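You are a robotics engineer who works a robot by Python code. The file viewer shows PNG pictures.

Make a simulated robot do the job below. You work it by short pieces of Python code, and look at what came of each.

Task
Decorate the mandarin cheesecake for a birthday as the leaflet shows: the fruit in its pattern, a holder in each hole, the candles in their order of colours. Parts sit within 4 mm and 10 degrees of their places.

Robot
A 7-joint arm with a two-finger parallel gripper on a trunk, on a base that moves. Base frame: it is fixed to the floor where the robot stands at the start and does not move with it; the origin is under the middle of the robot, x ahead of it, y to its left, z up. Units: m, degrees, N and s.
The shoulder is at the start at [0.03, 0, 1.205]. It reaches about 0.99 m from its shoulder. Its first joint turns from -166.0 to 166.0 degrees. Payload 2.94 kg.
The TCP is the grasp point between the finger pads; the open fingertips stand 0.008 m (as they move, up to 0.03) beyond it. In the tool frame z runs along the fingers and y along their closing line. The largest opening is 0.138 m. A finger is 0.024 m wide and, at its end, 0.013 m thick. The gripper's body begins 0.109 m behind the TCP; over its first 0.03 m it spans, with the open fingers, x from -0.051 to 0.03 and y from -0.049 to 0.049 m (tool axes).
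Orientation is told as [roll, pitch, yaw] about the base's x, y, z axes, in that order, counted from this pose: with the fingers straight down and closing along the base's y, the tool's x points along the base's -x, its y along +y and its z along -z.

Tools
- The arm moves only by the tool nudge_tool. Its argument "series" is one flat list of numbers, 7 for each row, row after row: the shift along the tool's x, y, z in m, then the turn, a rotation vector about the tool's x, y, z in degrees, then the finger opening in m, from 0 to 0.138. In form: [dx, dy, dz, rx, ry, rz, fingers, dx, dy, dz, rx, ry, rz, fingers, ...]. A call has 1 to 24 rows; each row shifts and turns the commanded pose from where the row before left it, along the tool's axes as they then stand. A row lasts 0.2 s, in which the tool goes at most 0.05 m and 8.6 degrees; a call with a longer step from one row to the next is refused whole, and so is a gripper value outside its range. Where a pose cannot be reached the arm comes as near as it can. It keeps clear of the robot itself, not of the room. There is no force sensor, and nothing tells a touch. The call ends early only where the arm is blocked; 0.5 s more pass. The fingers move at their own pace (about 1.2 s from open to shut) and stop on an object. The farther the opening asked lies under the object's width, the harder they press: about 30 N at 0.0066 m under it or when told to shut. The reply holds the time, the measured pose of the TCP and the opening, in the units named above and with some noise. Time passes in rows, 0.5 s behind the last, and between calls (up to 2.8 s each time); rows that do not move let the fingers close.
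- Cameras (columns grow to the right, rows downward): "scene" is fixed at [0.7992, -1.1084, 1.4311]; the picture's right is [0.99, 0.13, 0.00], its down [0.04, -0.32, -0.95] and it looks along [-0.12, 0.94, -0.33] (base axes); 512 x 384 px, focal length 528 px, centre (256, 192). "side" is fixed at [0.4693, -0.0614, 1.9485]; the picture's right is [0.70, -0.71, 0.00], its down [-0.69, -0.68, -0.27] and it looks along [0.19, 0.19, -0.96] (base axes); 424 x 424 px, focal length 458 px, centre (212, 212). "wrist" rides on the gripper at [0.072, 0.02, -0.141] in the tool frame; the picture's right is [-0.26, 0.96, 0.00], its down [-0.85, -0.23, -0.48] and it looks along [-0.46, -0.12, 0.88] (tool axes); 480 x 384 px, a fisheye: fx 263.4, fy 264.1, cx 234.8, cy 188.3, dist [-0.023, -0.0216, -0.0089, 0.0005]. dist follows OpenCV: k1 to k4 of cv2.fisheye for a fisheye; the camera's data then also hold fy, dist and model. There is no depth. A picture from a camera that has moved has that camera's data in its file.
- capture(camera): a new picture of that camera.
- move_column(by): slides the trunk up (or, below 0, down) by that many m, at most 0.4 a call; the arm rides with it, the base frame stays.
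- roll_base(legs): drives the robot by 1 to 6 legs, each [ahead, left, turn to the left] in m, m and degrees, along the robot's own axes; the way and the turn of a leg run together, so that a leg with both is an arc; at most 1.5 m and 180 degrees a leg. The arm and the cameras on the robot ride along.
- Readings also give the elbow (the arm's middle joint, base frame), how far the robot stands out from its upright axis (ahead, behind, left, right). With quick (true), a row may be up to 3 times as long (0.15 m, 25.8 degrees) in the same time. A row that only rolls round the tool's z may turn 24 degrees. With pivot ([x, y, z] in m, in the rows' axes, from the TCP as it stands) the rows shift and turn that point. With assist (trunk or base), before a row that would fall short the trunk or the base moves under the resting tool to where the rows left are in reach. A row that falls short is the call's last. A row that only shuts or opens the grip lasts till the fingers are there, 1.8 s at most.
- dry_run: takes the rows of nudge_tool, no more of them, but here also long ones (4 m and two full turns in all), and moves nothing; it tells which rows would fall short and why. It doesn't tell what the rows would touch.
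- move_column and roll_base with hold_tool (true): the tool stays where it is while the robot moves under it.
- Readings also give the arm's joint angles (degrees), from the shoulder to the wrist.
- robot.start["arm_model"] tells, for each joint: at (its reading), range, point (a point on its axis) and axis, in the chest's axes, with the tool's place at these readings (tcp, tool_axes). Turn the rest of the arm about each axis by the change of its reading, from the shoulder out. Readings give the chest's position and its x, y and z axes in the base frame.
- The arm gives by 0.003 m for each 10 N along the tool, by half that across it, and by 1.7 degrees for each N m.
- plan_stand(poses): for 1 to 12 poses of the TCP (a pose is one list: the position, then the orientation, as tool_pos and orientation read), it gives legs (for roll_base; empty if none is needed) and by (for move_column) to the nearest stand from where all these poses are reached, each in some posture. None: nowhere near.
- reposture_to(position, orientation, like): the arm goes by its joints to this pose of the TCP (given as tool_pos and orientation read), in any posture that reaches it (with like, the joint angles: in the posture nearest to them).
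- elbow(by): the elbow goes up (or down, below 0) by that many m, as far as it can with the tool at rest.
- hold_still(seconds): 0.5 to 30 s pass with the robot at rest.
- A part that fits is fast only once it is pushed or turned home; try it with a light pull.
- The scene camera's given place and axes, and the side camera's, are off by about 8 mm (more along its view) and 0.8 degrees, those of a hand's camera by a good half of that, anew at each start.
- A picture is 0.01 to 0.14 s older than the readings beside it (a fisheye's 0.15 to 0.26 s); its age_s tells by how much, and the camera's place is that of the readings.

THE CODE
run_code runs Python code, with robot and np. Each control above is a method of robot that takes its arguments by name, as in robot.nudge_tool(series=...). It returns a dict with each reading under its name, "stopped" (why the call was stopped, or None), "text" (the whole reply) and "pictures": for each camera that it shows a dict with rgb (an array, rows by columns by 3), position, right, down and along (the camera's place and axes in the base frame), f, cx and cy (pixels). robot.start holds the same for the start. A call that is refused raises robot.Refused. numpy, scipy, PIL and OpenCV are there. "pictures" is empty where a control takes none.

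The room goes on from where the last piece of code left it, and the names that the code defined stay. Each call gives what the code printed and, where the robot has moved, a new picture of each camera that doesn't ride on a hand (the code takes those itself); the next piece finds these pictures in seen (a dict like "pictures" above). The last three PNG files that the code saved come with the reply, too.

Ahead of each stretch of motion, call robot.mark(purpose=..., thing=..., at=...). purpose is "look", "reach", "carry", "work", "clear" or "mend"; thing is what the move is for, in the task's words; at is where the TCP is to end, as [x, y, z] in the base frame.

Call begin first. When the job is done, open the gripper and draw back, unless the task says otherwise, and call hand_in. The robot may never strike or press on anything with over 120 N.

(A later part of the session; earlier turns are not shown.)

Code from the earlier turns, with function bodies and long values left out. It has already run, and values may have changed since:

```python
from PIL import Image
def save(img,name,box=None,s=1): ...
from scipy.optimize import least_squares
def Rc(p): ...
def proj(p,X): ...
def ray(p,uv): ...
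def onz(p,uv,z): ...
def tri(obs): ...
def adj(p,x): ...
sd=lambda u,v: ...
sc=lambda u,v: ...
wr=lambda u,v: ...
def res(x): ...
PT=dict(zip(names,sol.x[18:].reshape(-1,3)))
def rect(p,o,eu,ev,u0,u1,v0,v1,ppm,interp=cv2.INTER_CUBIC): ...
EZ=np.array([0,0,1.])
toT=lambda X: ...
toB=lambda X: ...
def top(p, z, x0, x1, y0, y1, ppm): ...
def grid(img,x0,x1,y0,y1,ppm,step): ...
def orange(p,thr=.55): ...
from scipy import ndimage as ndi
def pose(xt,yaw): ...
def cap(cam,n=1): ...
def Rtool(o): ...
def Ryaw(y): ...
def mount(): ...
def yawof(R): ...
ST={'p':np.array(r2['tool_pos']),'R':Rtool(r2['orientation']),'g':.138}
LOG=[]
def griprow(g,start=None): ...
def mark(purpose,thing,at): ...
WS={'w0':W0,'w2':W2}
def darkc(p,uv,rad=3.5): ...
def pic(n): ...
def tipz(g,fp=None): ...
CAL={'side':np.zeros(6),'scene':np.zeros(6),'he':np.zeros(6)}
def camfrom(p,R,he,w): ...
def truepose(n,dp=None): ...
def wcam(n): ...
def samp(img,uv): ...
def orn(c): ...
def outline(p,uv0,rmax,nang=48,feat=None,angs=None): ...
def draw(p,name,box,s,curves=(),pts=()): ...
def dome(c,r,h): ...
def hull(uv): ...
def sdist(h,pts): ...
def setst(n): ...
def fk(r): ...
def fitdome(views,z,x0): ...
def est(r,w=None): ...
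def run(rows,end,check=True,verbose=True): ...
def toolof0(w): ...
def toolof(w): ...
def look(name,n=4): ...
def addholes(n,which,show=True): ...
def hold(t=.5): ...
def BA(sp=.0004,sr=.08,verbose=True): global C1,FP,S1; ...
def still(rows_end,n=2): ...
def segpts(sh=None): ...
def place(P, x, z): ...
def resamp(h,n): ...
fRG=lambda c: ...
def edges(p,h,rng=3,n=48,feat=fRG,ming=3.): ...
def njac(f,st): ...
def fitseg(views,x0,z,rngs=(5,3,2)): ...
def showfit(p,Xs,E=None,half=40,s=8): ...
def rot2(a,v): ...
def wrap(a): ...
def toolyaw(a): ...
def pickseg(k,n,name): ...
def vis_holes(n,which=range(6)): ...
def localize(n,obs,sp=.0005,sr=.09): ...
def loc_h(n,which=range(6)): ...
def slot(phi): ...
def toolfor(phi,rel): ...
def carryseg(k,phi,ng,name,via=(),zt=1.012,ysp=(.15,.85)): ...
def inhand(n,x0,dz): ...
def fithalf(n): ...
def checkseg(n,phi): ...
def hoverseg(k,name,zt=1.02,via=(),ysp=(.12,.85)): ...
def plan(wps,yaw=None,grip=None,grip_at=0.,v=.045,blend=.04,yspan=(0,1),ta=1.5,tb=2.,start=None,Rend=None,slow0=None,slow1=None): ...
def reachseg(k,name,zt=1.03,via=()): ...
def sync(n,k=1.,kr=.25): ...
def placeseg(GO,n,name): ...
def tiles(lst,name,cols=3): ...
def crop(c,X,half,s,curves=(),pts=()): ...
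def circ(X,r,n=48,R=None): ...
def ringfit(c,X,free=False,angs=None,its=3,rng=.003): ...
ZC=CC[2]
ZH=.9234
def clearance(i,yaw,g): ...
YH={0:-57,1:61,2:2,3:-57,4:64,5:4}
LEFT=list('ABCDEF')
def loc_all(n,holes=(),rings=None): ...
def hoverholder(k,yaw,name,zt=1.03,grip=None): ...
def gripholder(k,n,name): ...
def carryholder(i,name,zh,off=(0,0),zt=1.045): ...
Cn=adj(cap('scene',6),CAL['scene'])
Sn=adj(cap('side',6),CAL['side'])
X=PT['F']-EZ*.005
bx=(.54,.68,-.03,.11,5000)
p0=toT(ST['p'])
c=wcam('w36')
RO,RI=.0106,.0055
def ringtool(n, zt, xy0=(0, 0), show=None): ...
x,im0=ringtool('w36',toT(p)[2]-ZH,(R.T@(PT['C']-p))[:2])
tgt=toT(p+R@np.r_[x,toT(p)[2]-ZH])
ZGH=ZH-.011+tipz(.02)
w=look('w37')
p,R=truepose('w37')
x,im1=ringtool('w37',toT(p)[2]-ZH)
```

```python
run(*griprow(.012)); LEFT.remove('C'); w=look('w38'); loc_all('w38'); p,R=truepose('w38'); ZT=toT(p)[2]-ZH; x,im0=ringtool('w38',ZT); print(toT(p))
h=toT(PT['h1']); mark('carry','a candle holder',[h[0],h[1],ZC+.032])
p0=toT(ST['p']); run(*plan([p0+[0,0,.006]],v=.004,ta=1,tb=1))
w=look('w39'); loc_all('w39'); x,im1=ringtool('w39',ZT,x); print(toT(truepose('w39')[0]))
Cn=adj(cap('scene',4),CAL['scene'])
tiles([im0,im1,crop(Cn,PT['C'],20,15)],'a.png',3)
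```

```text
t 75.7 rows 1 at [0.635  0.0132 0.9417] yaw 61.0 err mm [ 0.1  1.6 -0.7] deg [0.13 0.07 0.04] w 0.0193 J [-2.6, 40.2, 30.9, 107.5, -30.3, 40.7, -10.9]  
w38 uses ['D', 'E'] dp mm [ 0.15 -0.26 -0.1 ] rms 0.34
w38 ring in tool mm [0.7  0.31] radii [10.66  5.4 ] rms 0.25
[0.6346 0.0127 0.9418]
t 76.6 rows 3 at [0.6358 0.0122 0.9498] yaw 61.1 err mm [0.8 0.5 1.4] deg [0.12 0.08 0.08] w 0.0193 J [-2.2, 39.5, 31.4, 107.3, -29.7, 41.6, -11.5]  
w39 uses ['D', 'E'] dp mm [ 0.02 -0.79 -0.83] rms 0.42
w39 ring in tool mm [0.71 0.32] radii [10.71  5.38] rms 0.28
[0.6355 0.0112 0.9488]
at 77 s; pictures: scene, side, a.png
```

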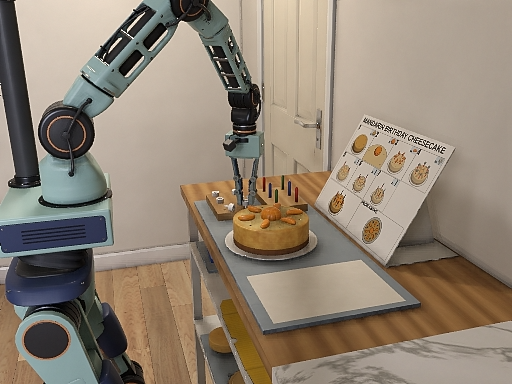

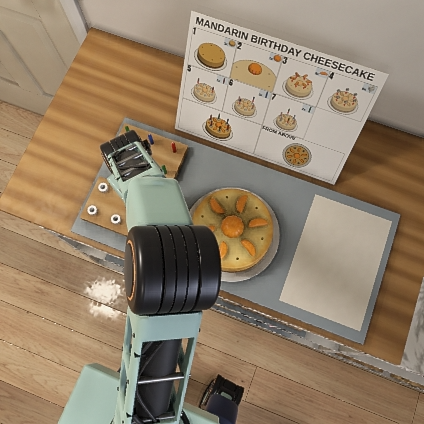

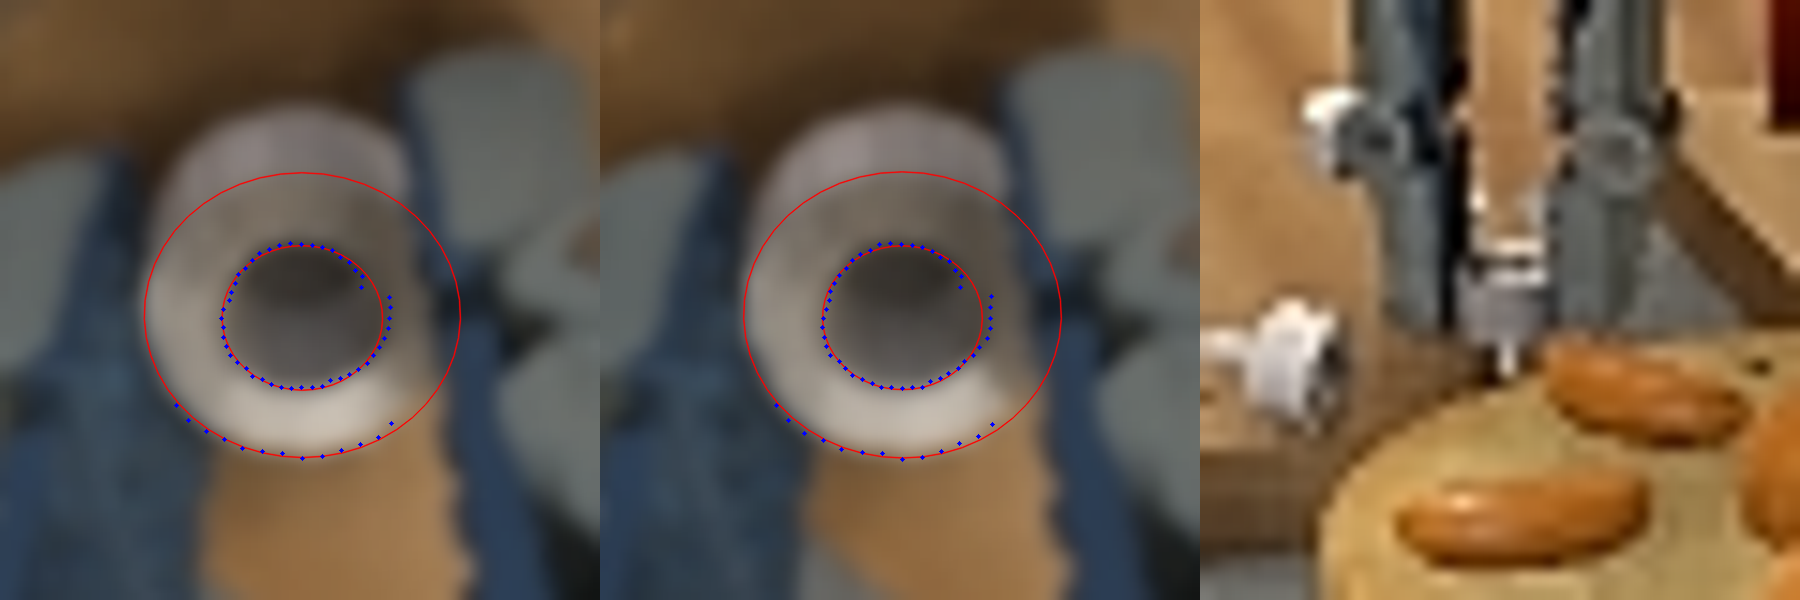

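```python
p0=toT(ST['p']); run(*plan([p0+[0,0,.017]],v=.006,ta=1,tb=1))
w=look('w40'); loc_all('w40'); x,im1=ringtool('w40',ZT,x); print(toT(truepose('w40')[0]))
Cn=adj(cap('scene',4),CAL['scene'])
tiles([im0,im1,crop(Cn,PT['C']+EZ*.01,20,15)],'a.png',3)
```

```text
t 77.9 rows 4 at [0.6364 0.0102 0.9671] yaw 61.1 err mm [ 1.4 -1.5  1.7] deg [0.06 0.12 0.06] w 0.0193 J [-0.1, 38.0, 33.9, 107.2, -29.5, 43.9, -11.8]  
w40 uses ['A', 'D', 'E'] dp mm [-0.09  0.14 -0.07] rms 0.27
w40 ring in tool mm [0.69 0.35] radii [10.57  5.44] rms 0.29
[0.6357 0.0099 0.9677]
at 78 s; pictures: scene, side, a.png
```

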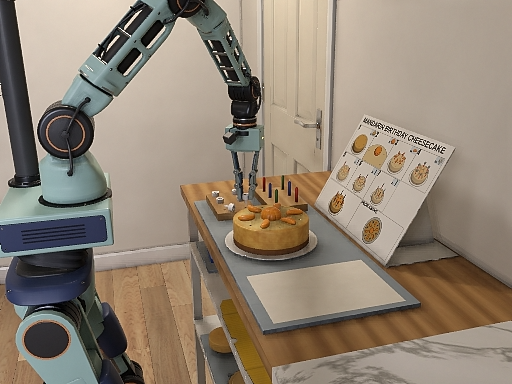

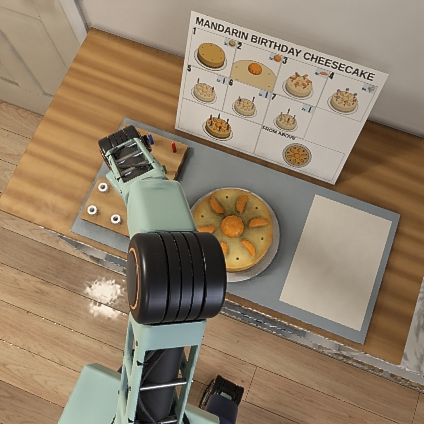

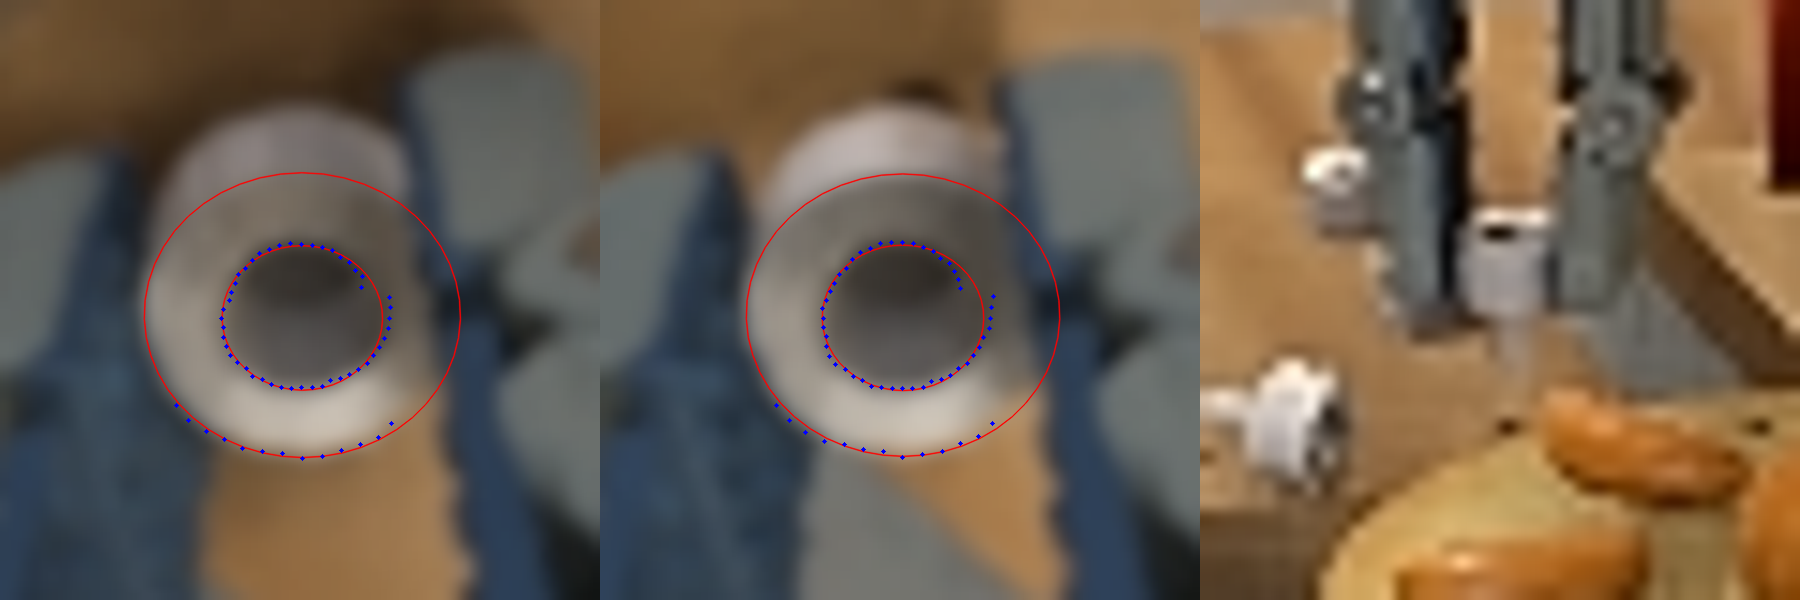

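```python
HOFF=x.copy()
def holexy(i,off,y): return toT(PT['h%d'%i])[:2]-rot2(y,[-off[0],off[1]])
def carryholder(i,name,zt=1.045,lift=False):
    p0=toT(ST['p']); y=YH[i]; xy=holexy(i,HOFF,y); zh=ZC+.030+ZT+.009
    mark('carry','a candle holder',[xy[0],xy[1],ZC+.014+ZT])
    run(*still(plan([[p0[0],p0[1],zt],[xy[0],xy[1],zt],[xy[0],xy[1],zh]],yaw=y,v=.04,blend=[(.04,.04),(.04,.015)],yspan=(.03,-.02),ta=1.5,tb=1.5,slow0=(.016,.006) if lift else None,slow1=(.012,.005)),1))
    w=look(name); loc_all(name,range(6)); return report(i,name)
def report(i,name):
    x,im=ringtool(name,ZT,HOFF); p,R=truepose(name); c=wcam(name); tip=p+R@np.r_[x,ZT+.030]
    d=toT(PT['h%d'%i]-tip); print('spike tip to hole mm',(d*1e3).round(2),'tilt',np.degrees(toT(R[:,2])[:2]).round(2))
    Cn=adj(cap('scene',4),CAL['scene'])
    tiles([crop(c,p+R@np.r_[0,0,ZT+.012],30,10,[(proj(c,circ(PT['h%d'%i],.0022)),(0,255,0)),(proj(c,circ(p+R@np.r_[x,ZT],RI,R=R)),(255,0,0))]),crop(Cn,PT['h%d'%i]+EZ*.02,20,15,[],[(proj(Cn,tip),(255,0,0)),(proj(Cn,PT['h%d'%i]),(0,255,0))])],'b.png',2)
    save(c['rgb'],'a.png',None,2); return d
d=carryholder(1,'w41')
```

```text
t 80.9 rows 15 at [ 0.707  -0.2225  1.0135] yaw 61.1 err mm [-0.4  0.8  1.6] deg [0.13 0.1  0.11] w 0.0193 J [27.9, 36.0, 34.2, 100.4, -24.8, 51.5, -45.1]  
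w41 uses ['h2', 'h3', 'h4', 'h5'] dp mm [0.08 0.03 0.23] rms 0.28
w41 ring in tool mm [0.56 0.41] radii [10.36  5.24] rms 0.31
spike tip to hole mm [  0.7   -0.66 -11.01] tilt [-0.08  0.12]
at 81 s; pictures: scene, side, b.png, a.png
```

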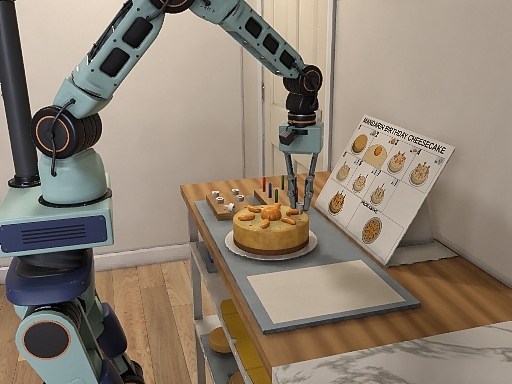

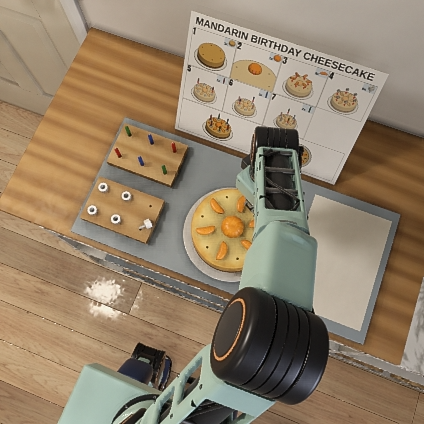

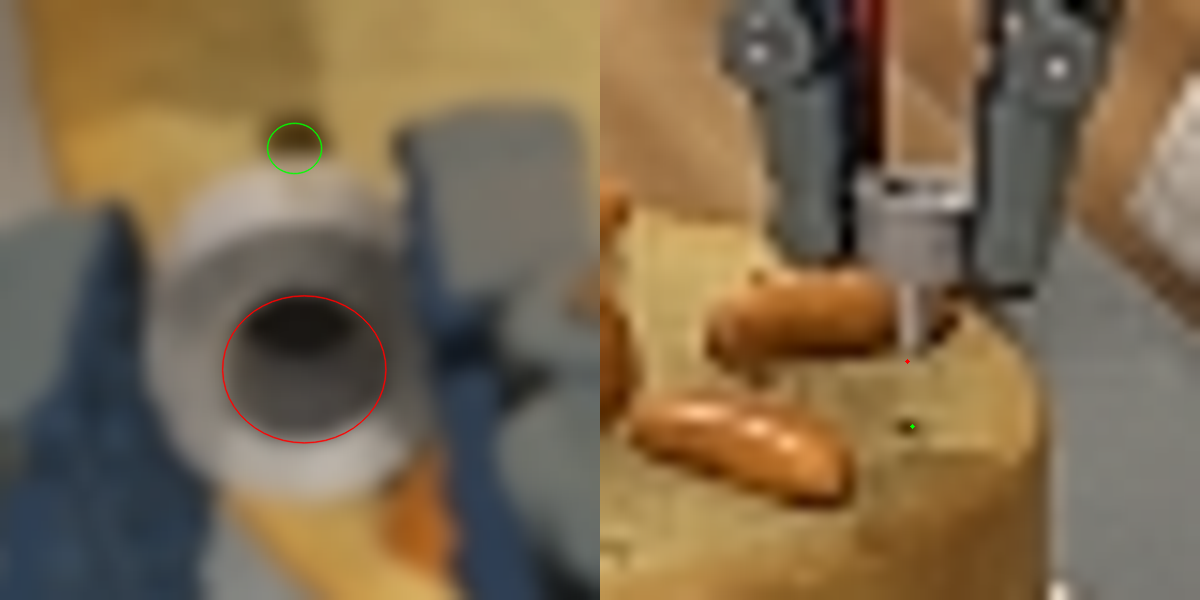

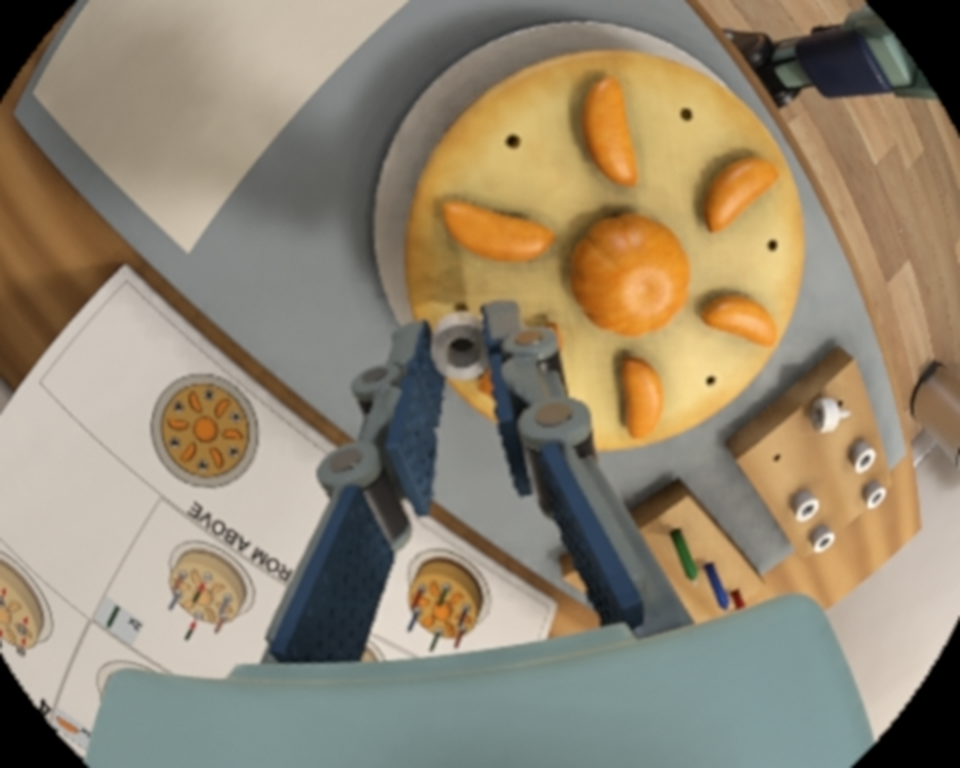

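```python
sync('w41',1.,.3); p0=toT(ST['p']); dd=np.array([.00055,-.0006,0])
run(*still(plan([p0+dd+[0,0,-.006],p0+dd+[0,0,-.016]],yaw=YH[1],v=.005,blend=.003,ta=1,tb=1),1))
w=look('w42'); loc_all('w42',[0,2,3,4,5]); d=report(1,'w42')
```

```text
t 82.4 rows 6 at [ 0.7084 -0.223   0.9975] yaw 61.1 err mm [ 1.1  0.5 -0.5] deg [0.13 0.02 0.07] w 0.0193 J [27.2, 37.5, 33.2, 100.7, -25.8, 49.6, -44.4]  
w42 uses ['h2', 'h3', 'h4', 'h5'] dp mm [ 0.03  0.45 -0.11] rms 0.41
w42 ring in tool mm [0.54 0.53] radii [10.53  5.27] rms 0.30
spike tip to hole mm [-0.42 -0.68  5.33] tilt [-0.01  0.08]
at 82 s; pictures: scene, side, b.png, a.png
```

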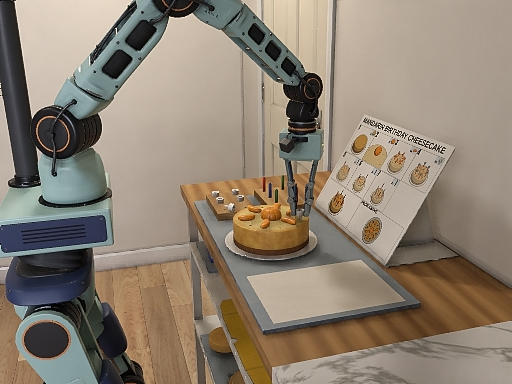

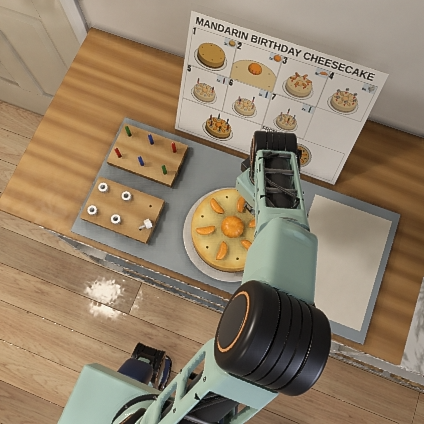

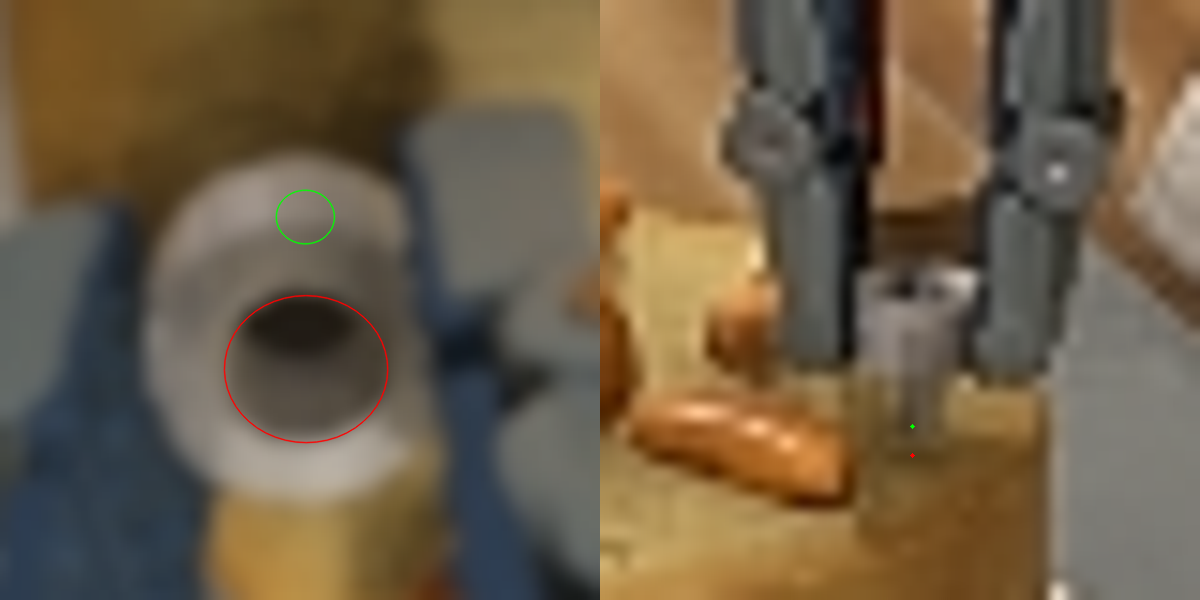

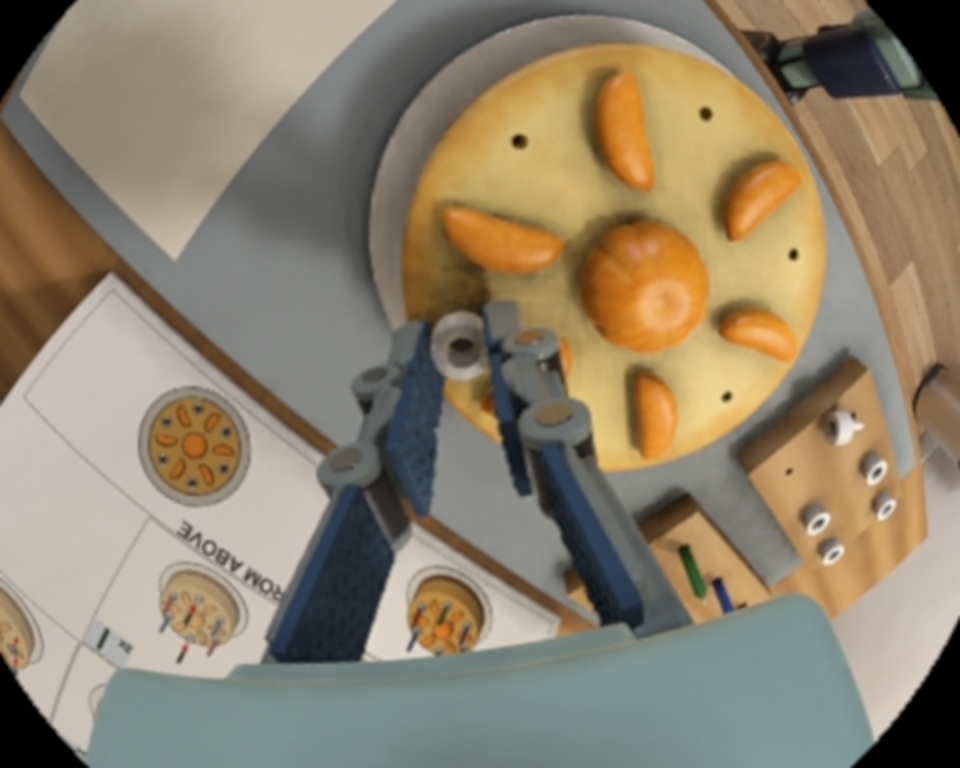

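```python
sync('w42',1.,.3); p0=toT(ST['p']); ZS=ZC+.014+ZT
mark('work','a candle holder',[p0[0],p0[1],ZS])
run(*still(plan([[p0[0]-.0004,p0[1]-.0005,ZS-.003]],yaw=YH[1],v=.004,ta=1,tb=1),1))
w=look('w43'); loc_all('w43',[0,2,3,4,5]); d=report(1,'w43'); print('above seat mm',(toT(truepose('w43')[0])[2]-ZS)*1e3)
```

```text
t 83.7 rows 6 at [ 0.7073 -0.2238  0.9863] yaw 61.2 err mm [-0.2 -0.3  2.4] deg [0.16 0.08 0.17] w 0.0193 J [26.7, 38.6, 32.5, 101.0, -26.5, 48.3, -44.0]  
w43 uses ['h2', 'h3', 'h4', 'h5'] dp mm [ 0.03  0.08 -0.24] rms 0.27
w43 ring in tool mm [0.6  0.46] radii [10.55  5.25] rms 0.31
spike tip to hole mm [ 0.51 -0.12 16.68] tilt [-0.01  0.13]
above seat mm -0.6058969546945958
at 84 s; pictures: scene, side, b.png, a.png
```

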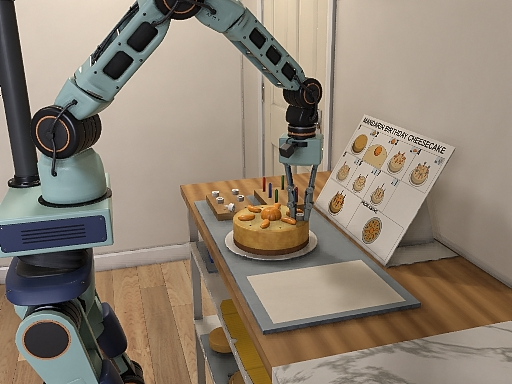

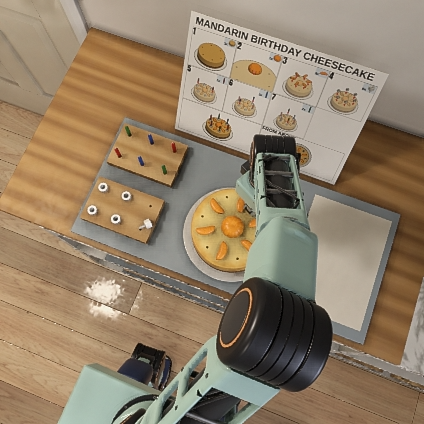

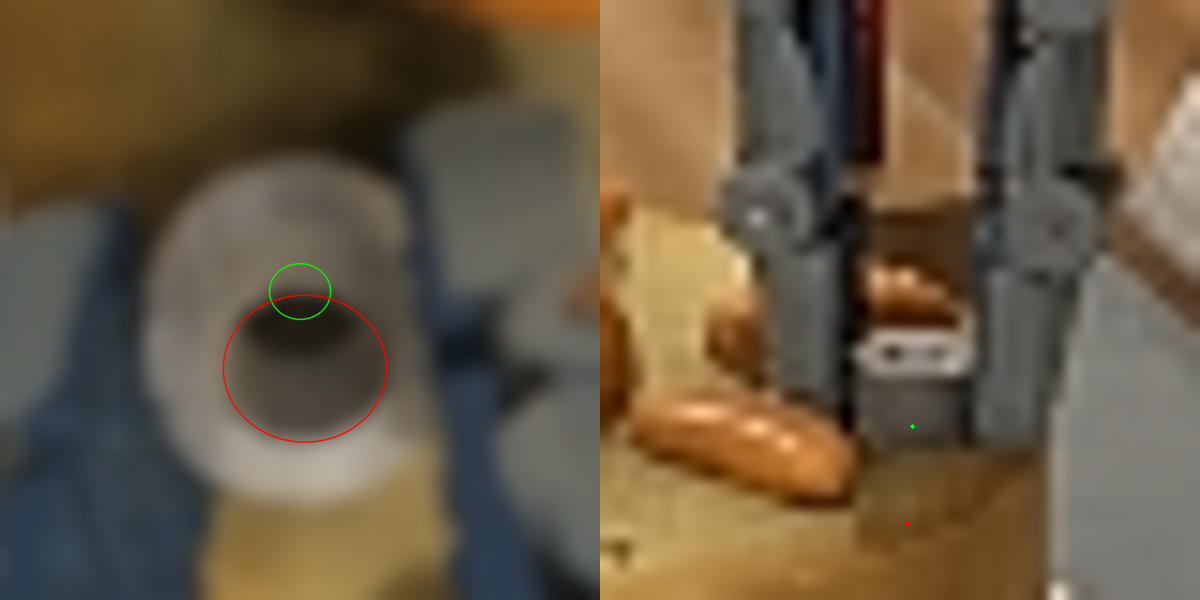

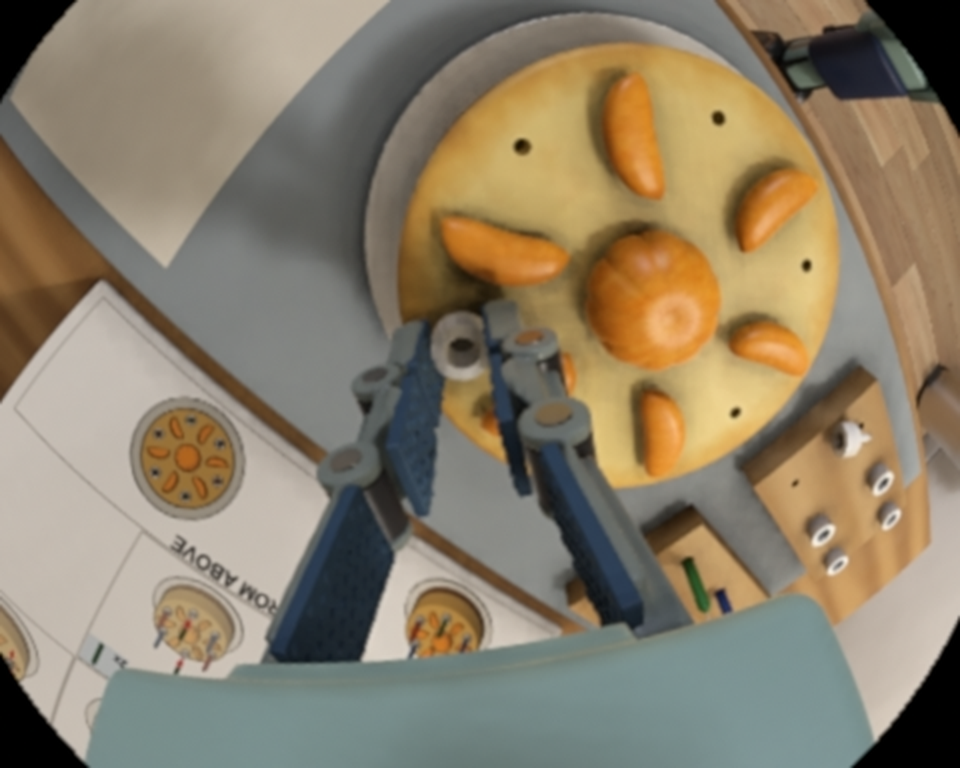

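```python
z0=toT(truepose('w43')[0])[2]; p0=toT(ST['p'])
run(*still(plan([[p0[0],p0[1],z0+.001]],v=.004,ta=1,tb=1),1))
w=look('w44'); loc_all('w44',[0,2,3,4,5]); d=report(1,'w44'); print('rose mm',(toT(truepose('w44')[0])[2]-z0)*1e3)
```

```text
t 84.4 rows 3 at [ 0.7081 -0.2229  0.9861] yaw 61.1 err mm [ 0.5  0.6 -1.2] deg [0.18 0.15 0.14] w 0.0193 J [26.7, 38.6, 32.5, 101.0, -26.4, 48.4, -44.0]  
w44 uses ['h2', 'h3', 'h4', 'h5'] dp mm [-0.34 -0.22 -0.09] rms 0.37
w44 ring in tool mm [0.58 0.49] radii [10.5   5.26] rms 0.31
spike tip to hole mm [ 0.08  0.01 16.68] tilt [-0.1   0.14]
rose mm -0.004620579689418314
at 84 s; pictures: scene, side, b.png, a.png
```

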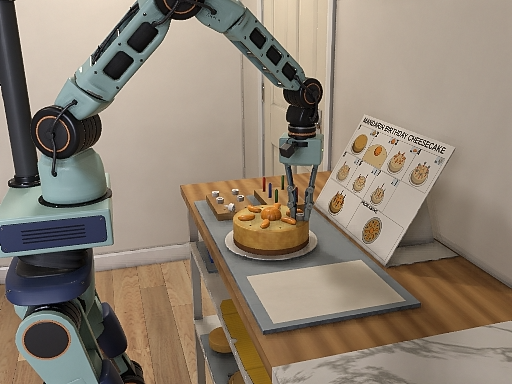

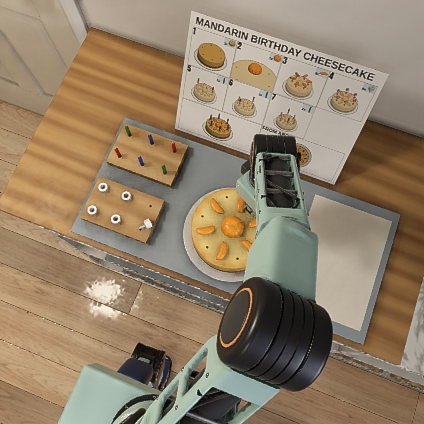

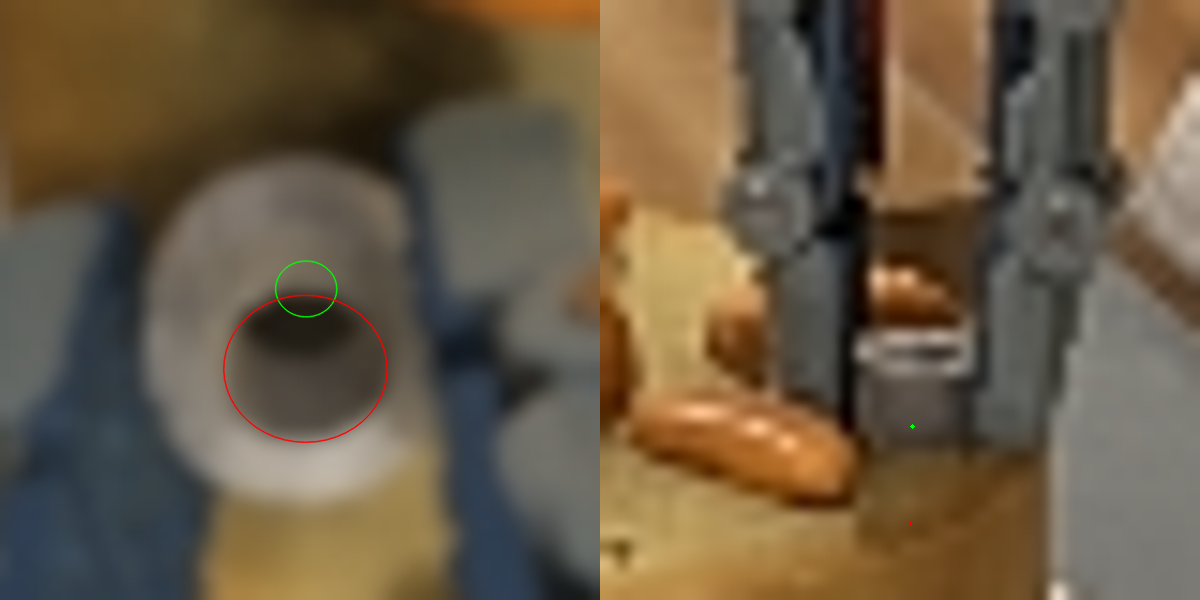

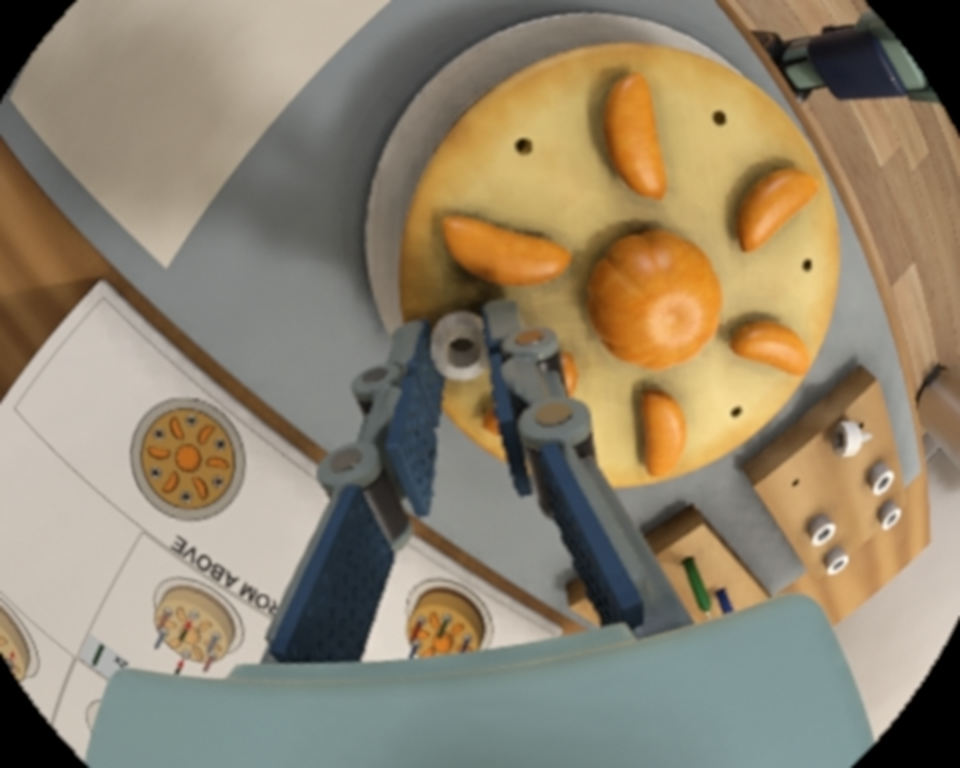

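```python
USED=[1]
def freeholes(): return [i for i in range(6) if i not in USED]
def reachholder(k,yaw,name,zt=1.035):
    x=toT(PT[k]); p0=toT(ST['p']); mark('reach','a candle holder',[x[0],x[1],ZGH])
    run(*still(plan([[p0[0],p0[1],zt],[x[0],x[1],zt-.005],[x[0],x[1],ZGH+.0005]],yaw=yaw,v=.045,blend=[(.02,.03),(.05,.05)],yspan=(.025,-.03),ta=1,tb=1.5,slow0=(.008,.012),slow1=(.012,.007),grip=.031,grip_at=.2),1))
    w=look(name); loc_all(name,freeholes()); p,R=truepose(name); x,im=ringtool(name,toT(p)[2]-ZH,(R.T@(PT[k]-p))[:2]); print('grip depth mm',(ZH-toT(p)[2]+tipz(.02))*1e3)
    Image.fromarray(im).save('b.png'); save(w['rgb'],'a.png',None,2); return x
def release(thing,g):
    p0=toT(ST['p']); mark('clear',thing,[p0[0],p0[1],p0[2]+.04]); run(*griprow(g))
release('a candle holder',.027); w=look('w45'); loc_all('w45',freeholes()); sync('w45',.4,.3); p,R=truepose('w45'); x,im=ringtool('w45',toT(p)[2]-ZC-.0135); print(toT(p+R@np.r_[x,toT(p)[2]-ZC-.0135]-PT['h1']))
x=reachholder('E',YH[4],'w46')
```

```text
t 85.0 rows 1 at [ 0.7081 -0.2227  0.9863] yaw 61.1 err mm [ 0.6  0.7 -1. ] deg [0.15 0.07 0.11] w 0.0274 J [26.7, 38.5, 32.5, 101.1, -26.4, 48.3, -44.0]  
w45 uses ['h2', 'h3', 'h4', 'h5'] dp mm [-0.3  -0.26 -0.06] rms 0.32
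w45 ring in tool mm [0.71 0.49] radii [10.52  5.36] rms 0.21
[ 0.     -0.0001  0.0134]
t 88.4 rows 16 at [0.5761 0.0709 0.9422] yaw 63.9 err mm [ 1.6 -0.1 -0.2] deg [ 0.07 -0.04 -0.08] w 0.0311 J [-10.7, 38.4, 32.4, 112.1, -32.2, 38.6, -1.5]  
w46 uses ['A'] dp mm [-0.09 -0.49 -0.42] rms 0.45
w46 ring in tool mm [-0.35  1.55] radii [10.69  5.3 ] rms 0.36
grip depth mm 10.836013964136214
at 88 s; pictures: scene, side, b.png, a.png
```

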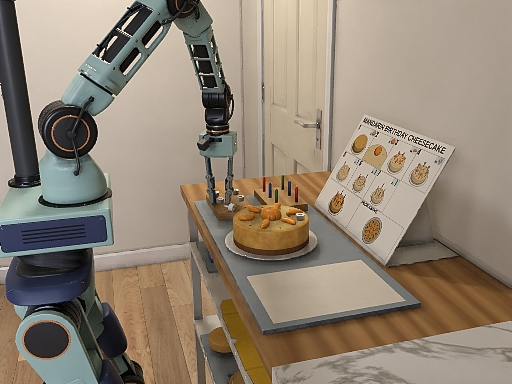

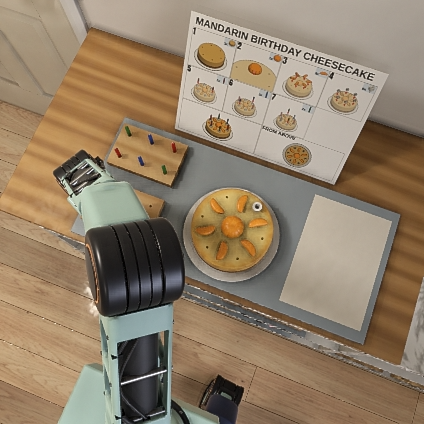

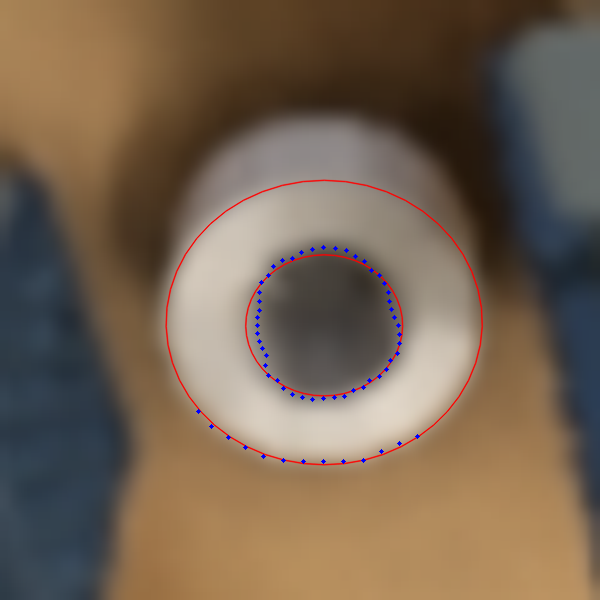

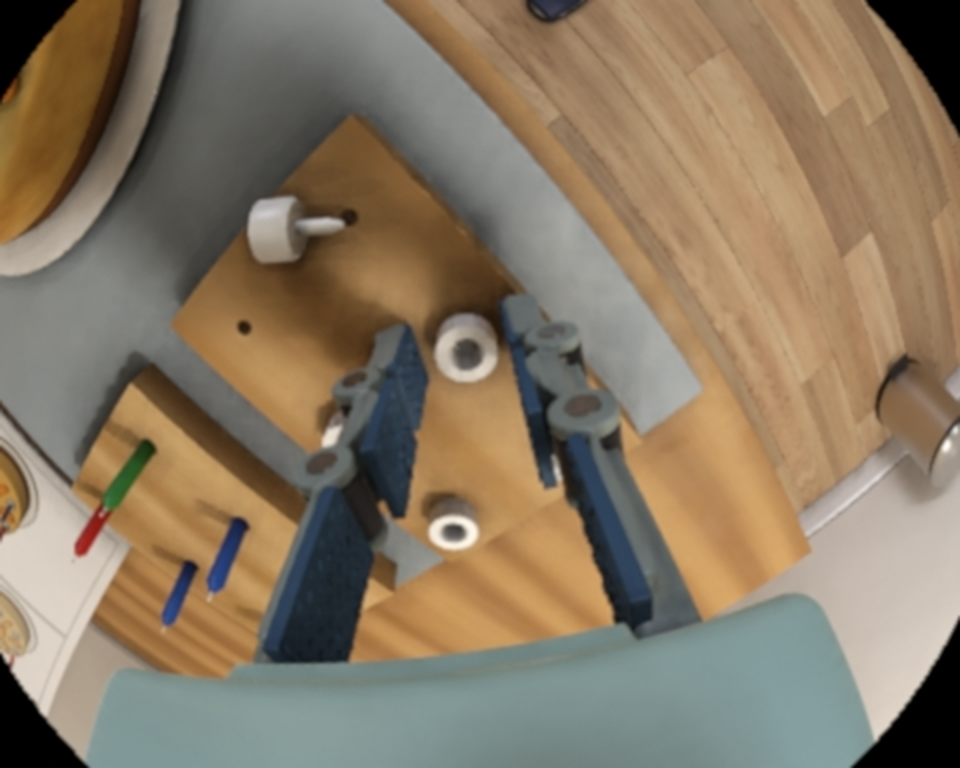

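```python
def closeholder(k,x,n,name):
    global ZT,HOFF
    sync(n,.7,.3); dy=x[1]-.0004; rows=[]; e=dict(ST)
    if abs(dy)>.0006:
        sh=np.array([0,dy*.75,0]); rows=[list(sh)+[0,0,0,ST['g']]]; e['p']=ST['p']+ST['R']@sh
    r2_,e=griprow(.012,e); run(rows+r2_,e); 
    if k in LEFT: LEFT.remove(k)
    w=look(name); loc_all(name,freeholes()); p,R=truepose(name); ZT=toT(p)[2]-ZH; HOFF,im=ringtool(name,ZT,[x[0],.0004]); print('ZT',ZT)
    assert .018<w['g']<.021
def carryholder(i,name,zt=1.045):
    # slow, straight draw out of the rack; then on to the hole if the holder has come along
    p0=toT(ST['p']); y=YH[i]; xy=holexy(i,HOFF,y); zh=ZC+.030+ZT+.007
    mark('carry','a candle holder',[xy[0],xy[1],ZC+.0134+ZT])
    run(*still(plan([[p0[0],p0[1],zt],[xy[0],xy[1],zt],[xy[0],xy[1],zh]],yaw=y,v=.04,blend=[(.04,.04),(.04,.015)],yspan=(.03,-.02),ta=1.2,tb=1.5,slow0=(.02,.0055),slow1=(.012,.005)),1))
    w=look(name); loc_all(name,[j for j in freeholes() if j!=i]); assert w['g']>.018; return report(i,name)
closeholder('E',x,'w46','w47'); d=carryholder(4,'w48')
```

```text
t 89.7 rows 2 at [0.575  0.0709 0.9419] yaw 63.9 err mm [ 0.4 -0.1 -0.3] deg [ 0.05 -0.03 -0.03] w 0.0192 J [-10.8, 38.3, 32.4, 112.2, -32.2, 38.6, -1.4]  
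w47 uses ['A'] dp mm [ 0.28 -0.01  0.19] rms 0.25
w47 ring in tool mm [-0.59  0.45] radii [10.74  5.33] rms 0.32
ZT 0.01882302643164302
t 93.9 rows 20 at [ 0.5832 -0.1546  1.0106] yaw 63.9 err mm [-0.6 -0.4  0.3] deg [ 0.06 -0.08 -0.05] w 0.0192 J [26.1, 20.5, 37.4, 125.7, -19.6, 39.3, -40.0]  
w48 uses ['h0', 'h2', 'h3'] dp mm [ 0.42 -0.08  0.7 ] rms 0.49
w48 ring in tool mm [-0.75  0.51] radii [10.9   5.26] rms 0.38
spike tip to hole mm [ 0.58  1.07 -7.83] tilt [ 0.16 -0.01]
at 94 s; pictures: scene, side, b.png, a.png
```

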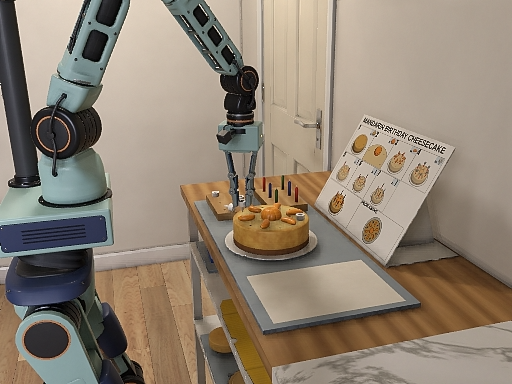

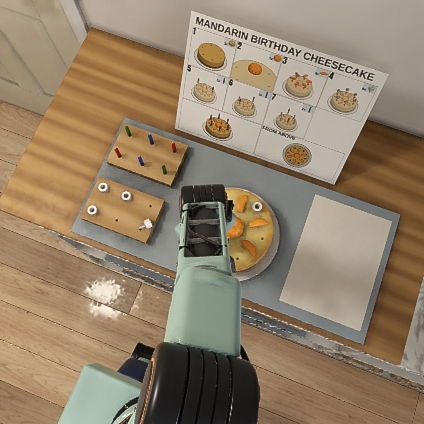

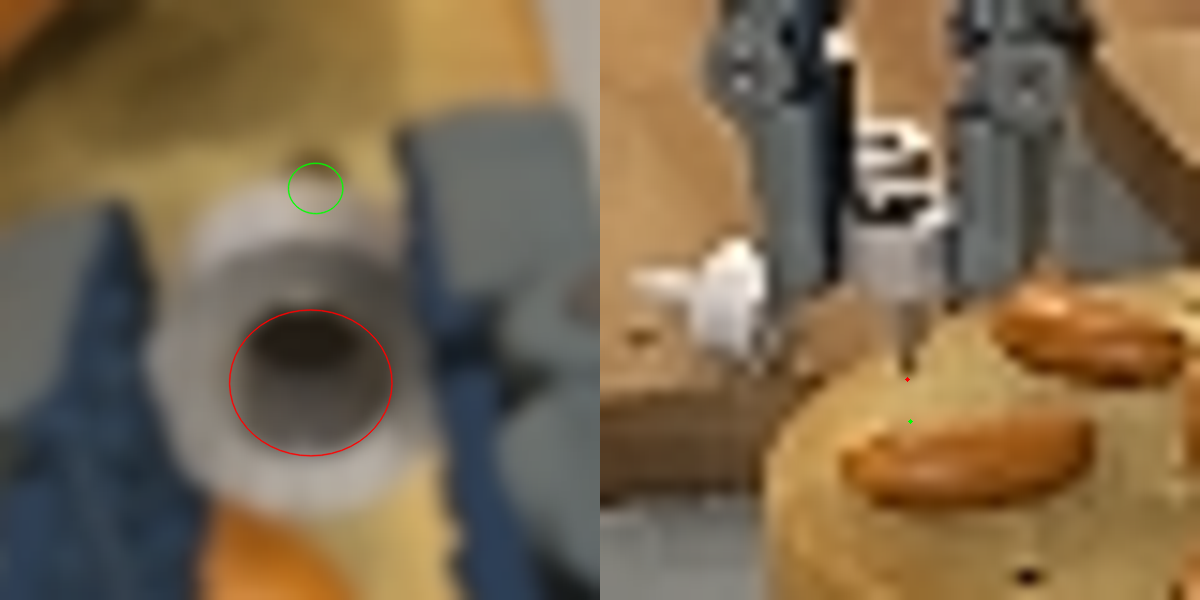

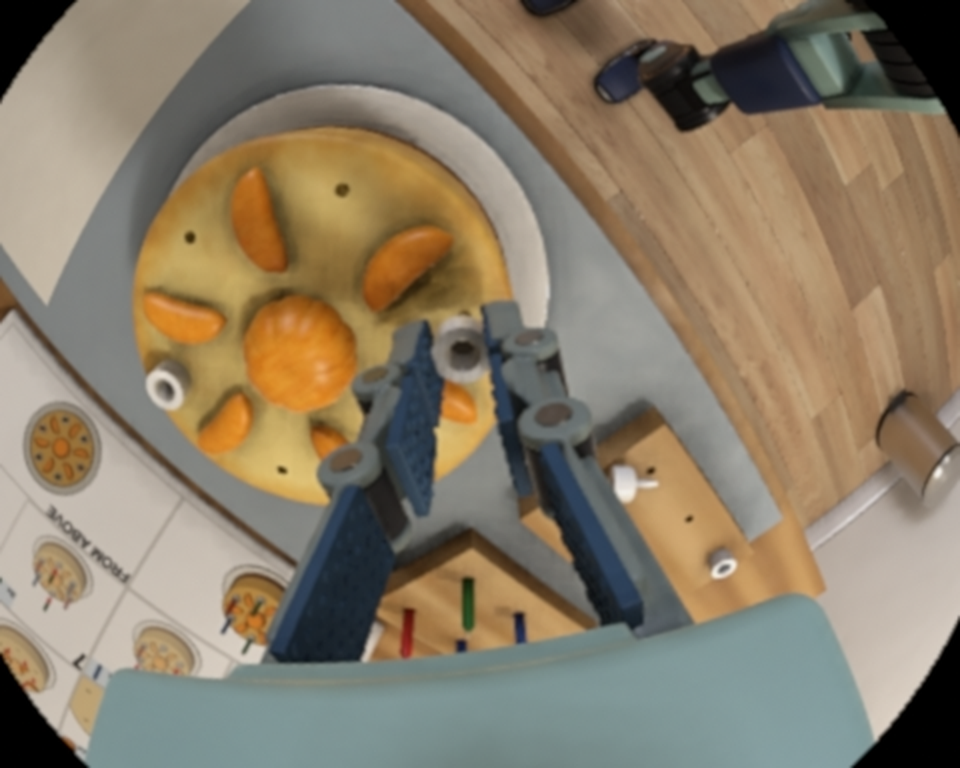

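```python
def insertholder(i,d,n,pre,k=.7):
    others=[j for j in freeholes() if j!=i]
    sync(n,1.,.3); p0=toT(ST['p']); dd=np.r_[d[:2]*k,0]
    run(*plan([p0+dd+[0,0,d[2]*.6],p0+dd+[0,0,d[2]-.005]],yaw=YH[i],v=.005,blend=.003,ta=1,tb=1))
    look(pre+'a'); loc_all(pre+'a',others); d=report(i,pre+'a')
    assert d[2]>.0035 and np.linalg.norm(d[:2])<.0016, 'not in'
    sync(pre+'a',.8,.3); p0=toT(ST['p']); ZS=ZC+.0134+ZT
    mark('work','a candle holder',[p0[0],p0[1],ZS])
    run(*still(plan([[p0[0]+d[0]*.7,p0[1]+d[1]*.7,ZS-.0028]],yaw=YH[i],v=.0045,ta=1,tb=1),1))
    look(pre+'b'); loc_all(pre+'b',others); d=report(i,pre+'b'); z0=toT(truepose(pre+'b')[0])[2]; print('above seat mm %.2f'%((z0-ZS)*1e3))
    assert abs(z0-ZS)<.0008,'not seated'
    p0=toT(ST['p']); run(*still(plan([[p0[0],p0[1],z0+.0015]],v=.005,ta=.6,tb=.6),1))
    look(pre+'c'); loc_all(pre+'c',others); d=report(i,pre+'c'); print('rose mm %.2f'%((toT(truepose(pre+'c')[0])[2]-z0)*1e3))
    USED.append(i)
insertholder(4,d,'w48','w49')
```

```text
t 94.9 rows 4 at [ 0.5846 -0.1535  0.9986] yaw 64.0 err mm [1.1 1.1 0.3] deg [ 0.08 -0.08 -0.03] w 0.0192 J [24.8, 22.2, 36.2, 125.9, -21.3, 37.7, -38.5]  
w49a uses ['h0', 'h2', 'h3'] dp mm [ 0.62 -0.87  0.98] rms 0.58
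w49a ring in tool mm [-0.7   0.52] radii [10.7   5.28] rms 0.34
spike tip to hole mm [-0.63  0.59  3.38] tilt [0.16 0.  ]
Traceback (most recent call last):
  File "code58", line 16, in <module>
    insertholder(4,d,'w48','w49')
    ~~~~~~~~~~~~^^^^^^^^^^^^^^^^^
  File "code58", line 7, in insertholder
    assert d[2]>.0035 and np.linalg.norm(d[:2])<.0016, 'not in'
           ^^^^^^^^^^^^^^^^^^^^^^^^^^^^^^^^^^^^^^^^^^
AssertionError: not in
at 95 s; pictures: scene, side, b.png, a.png
```

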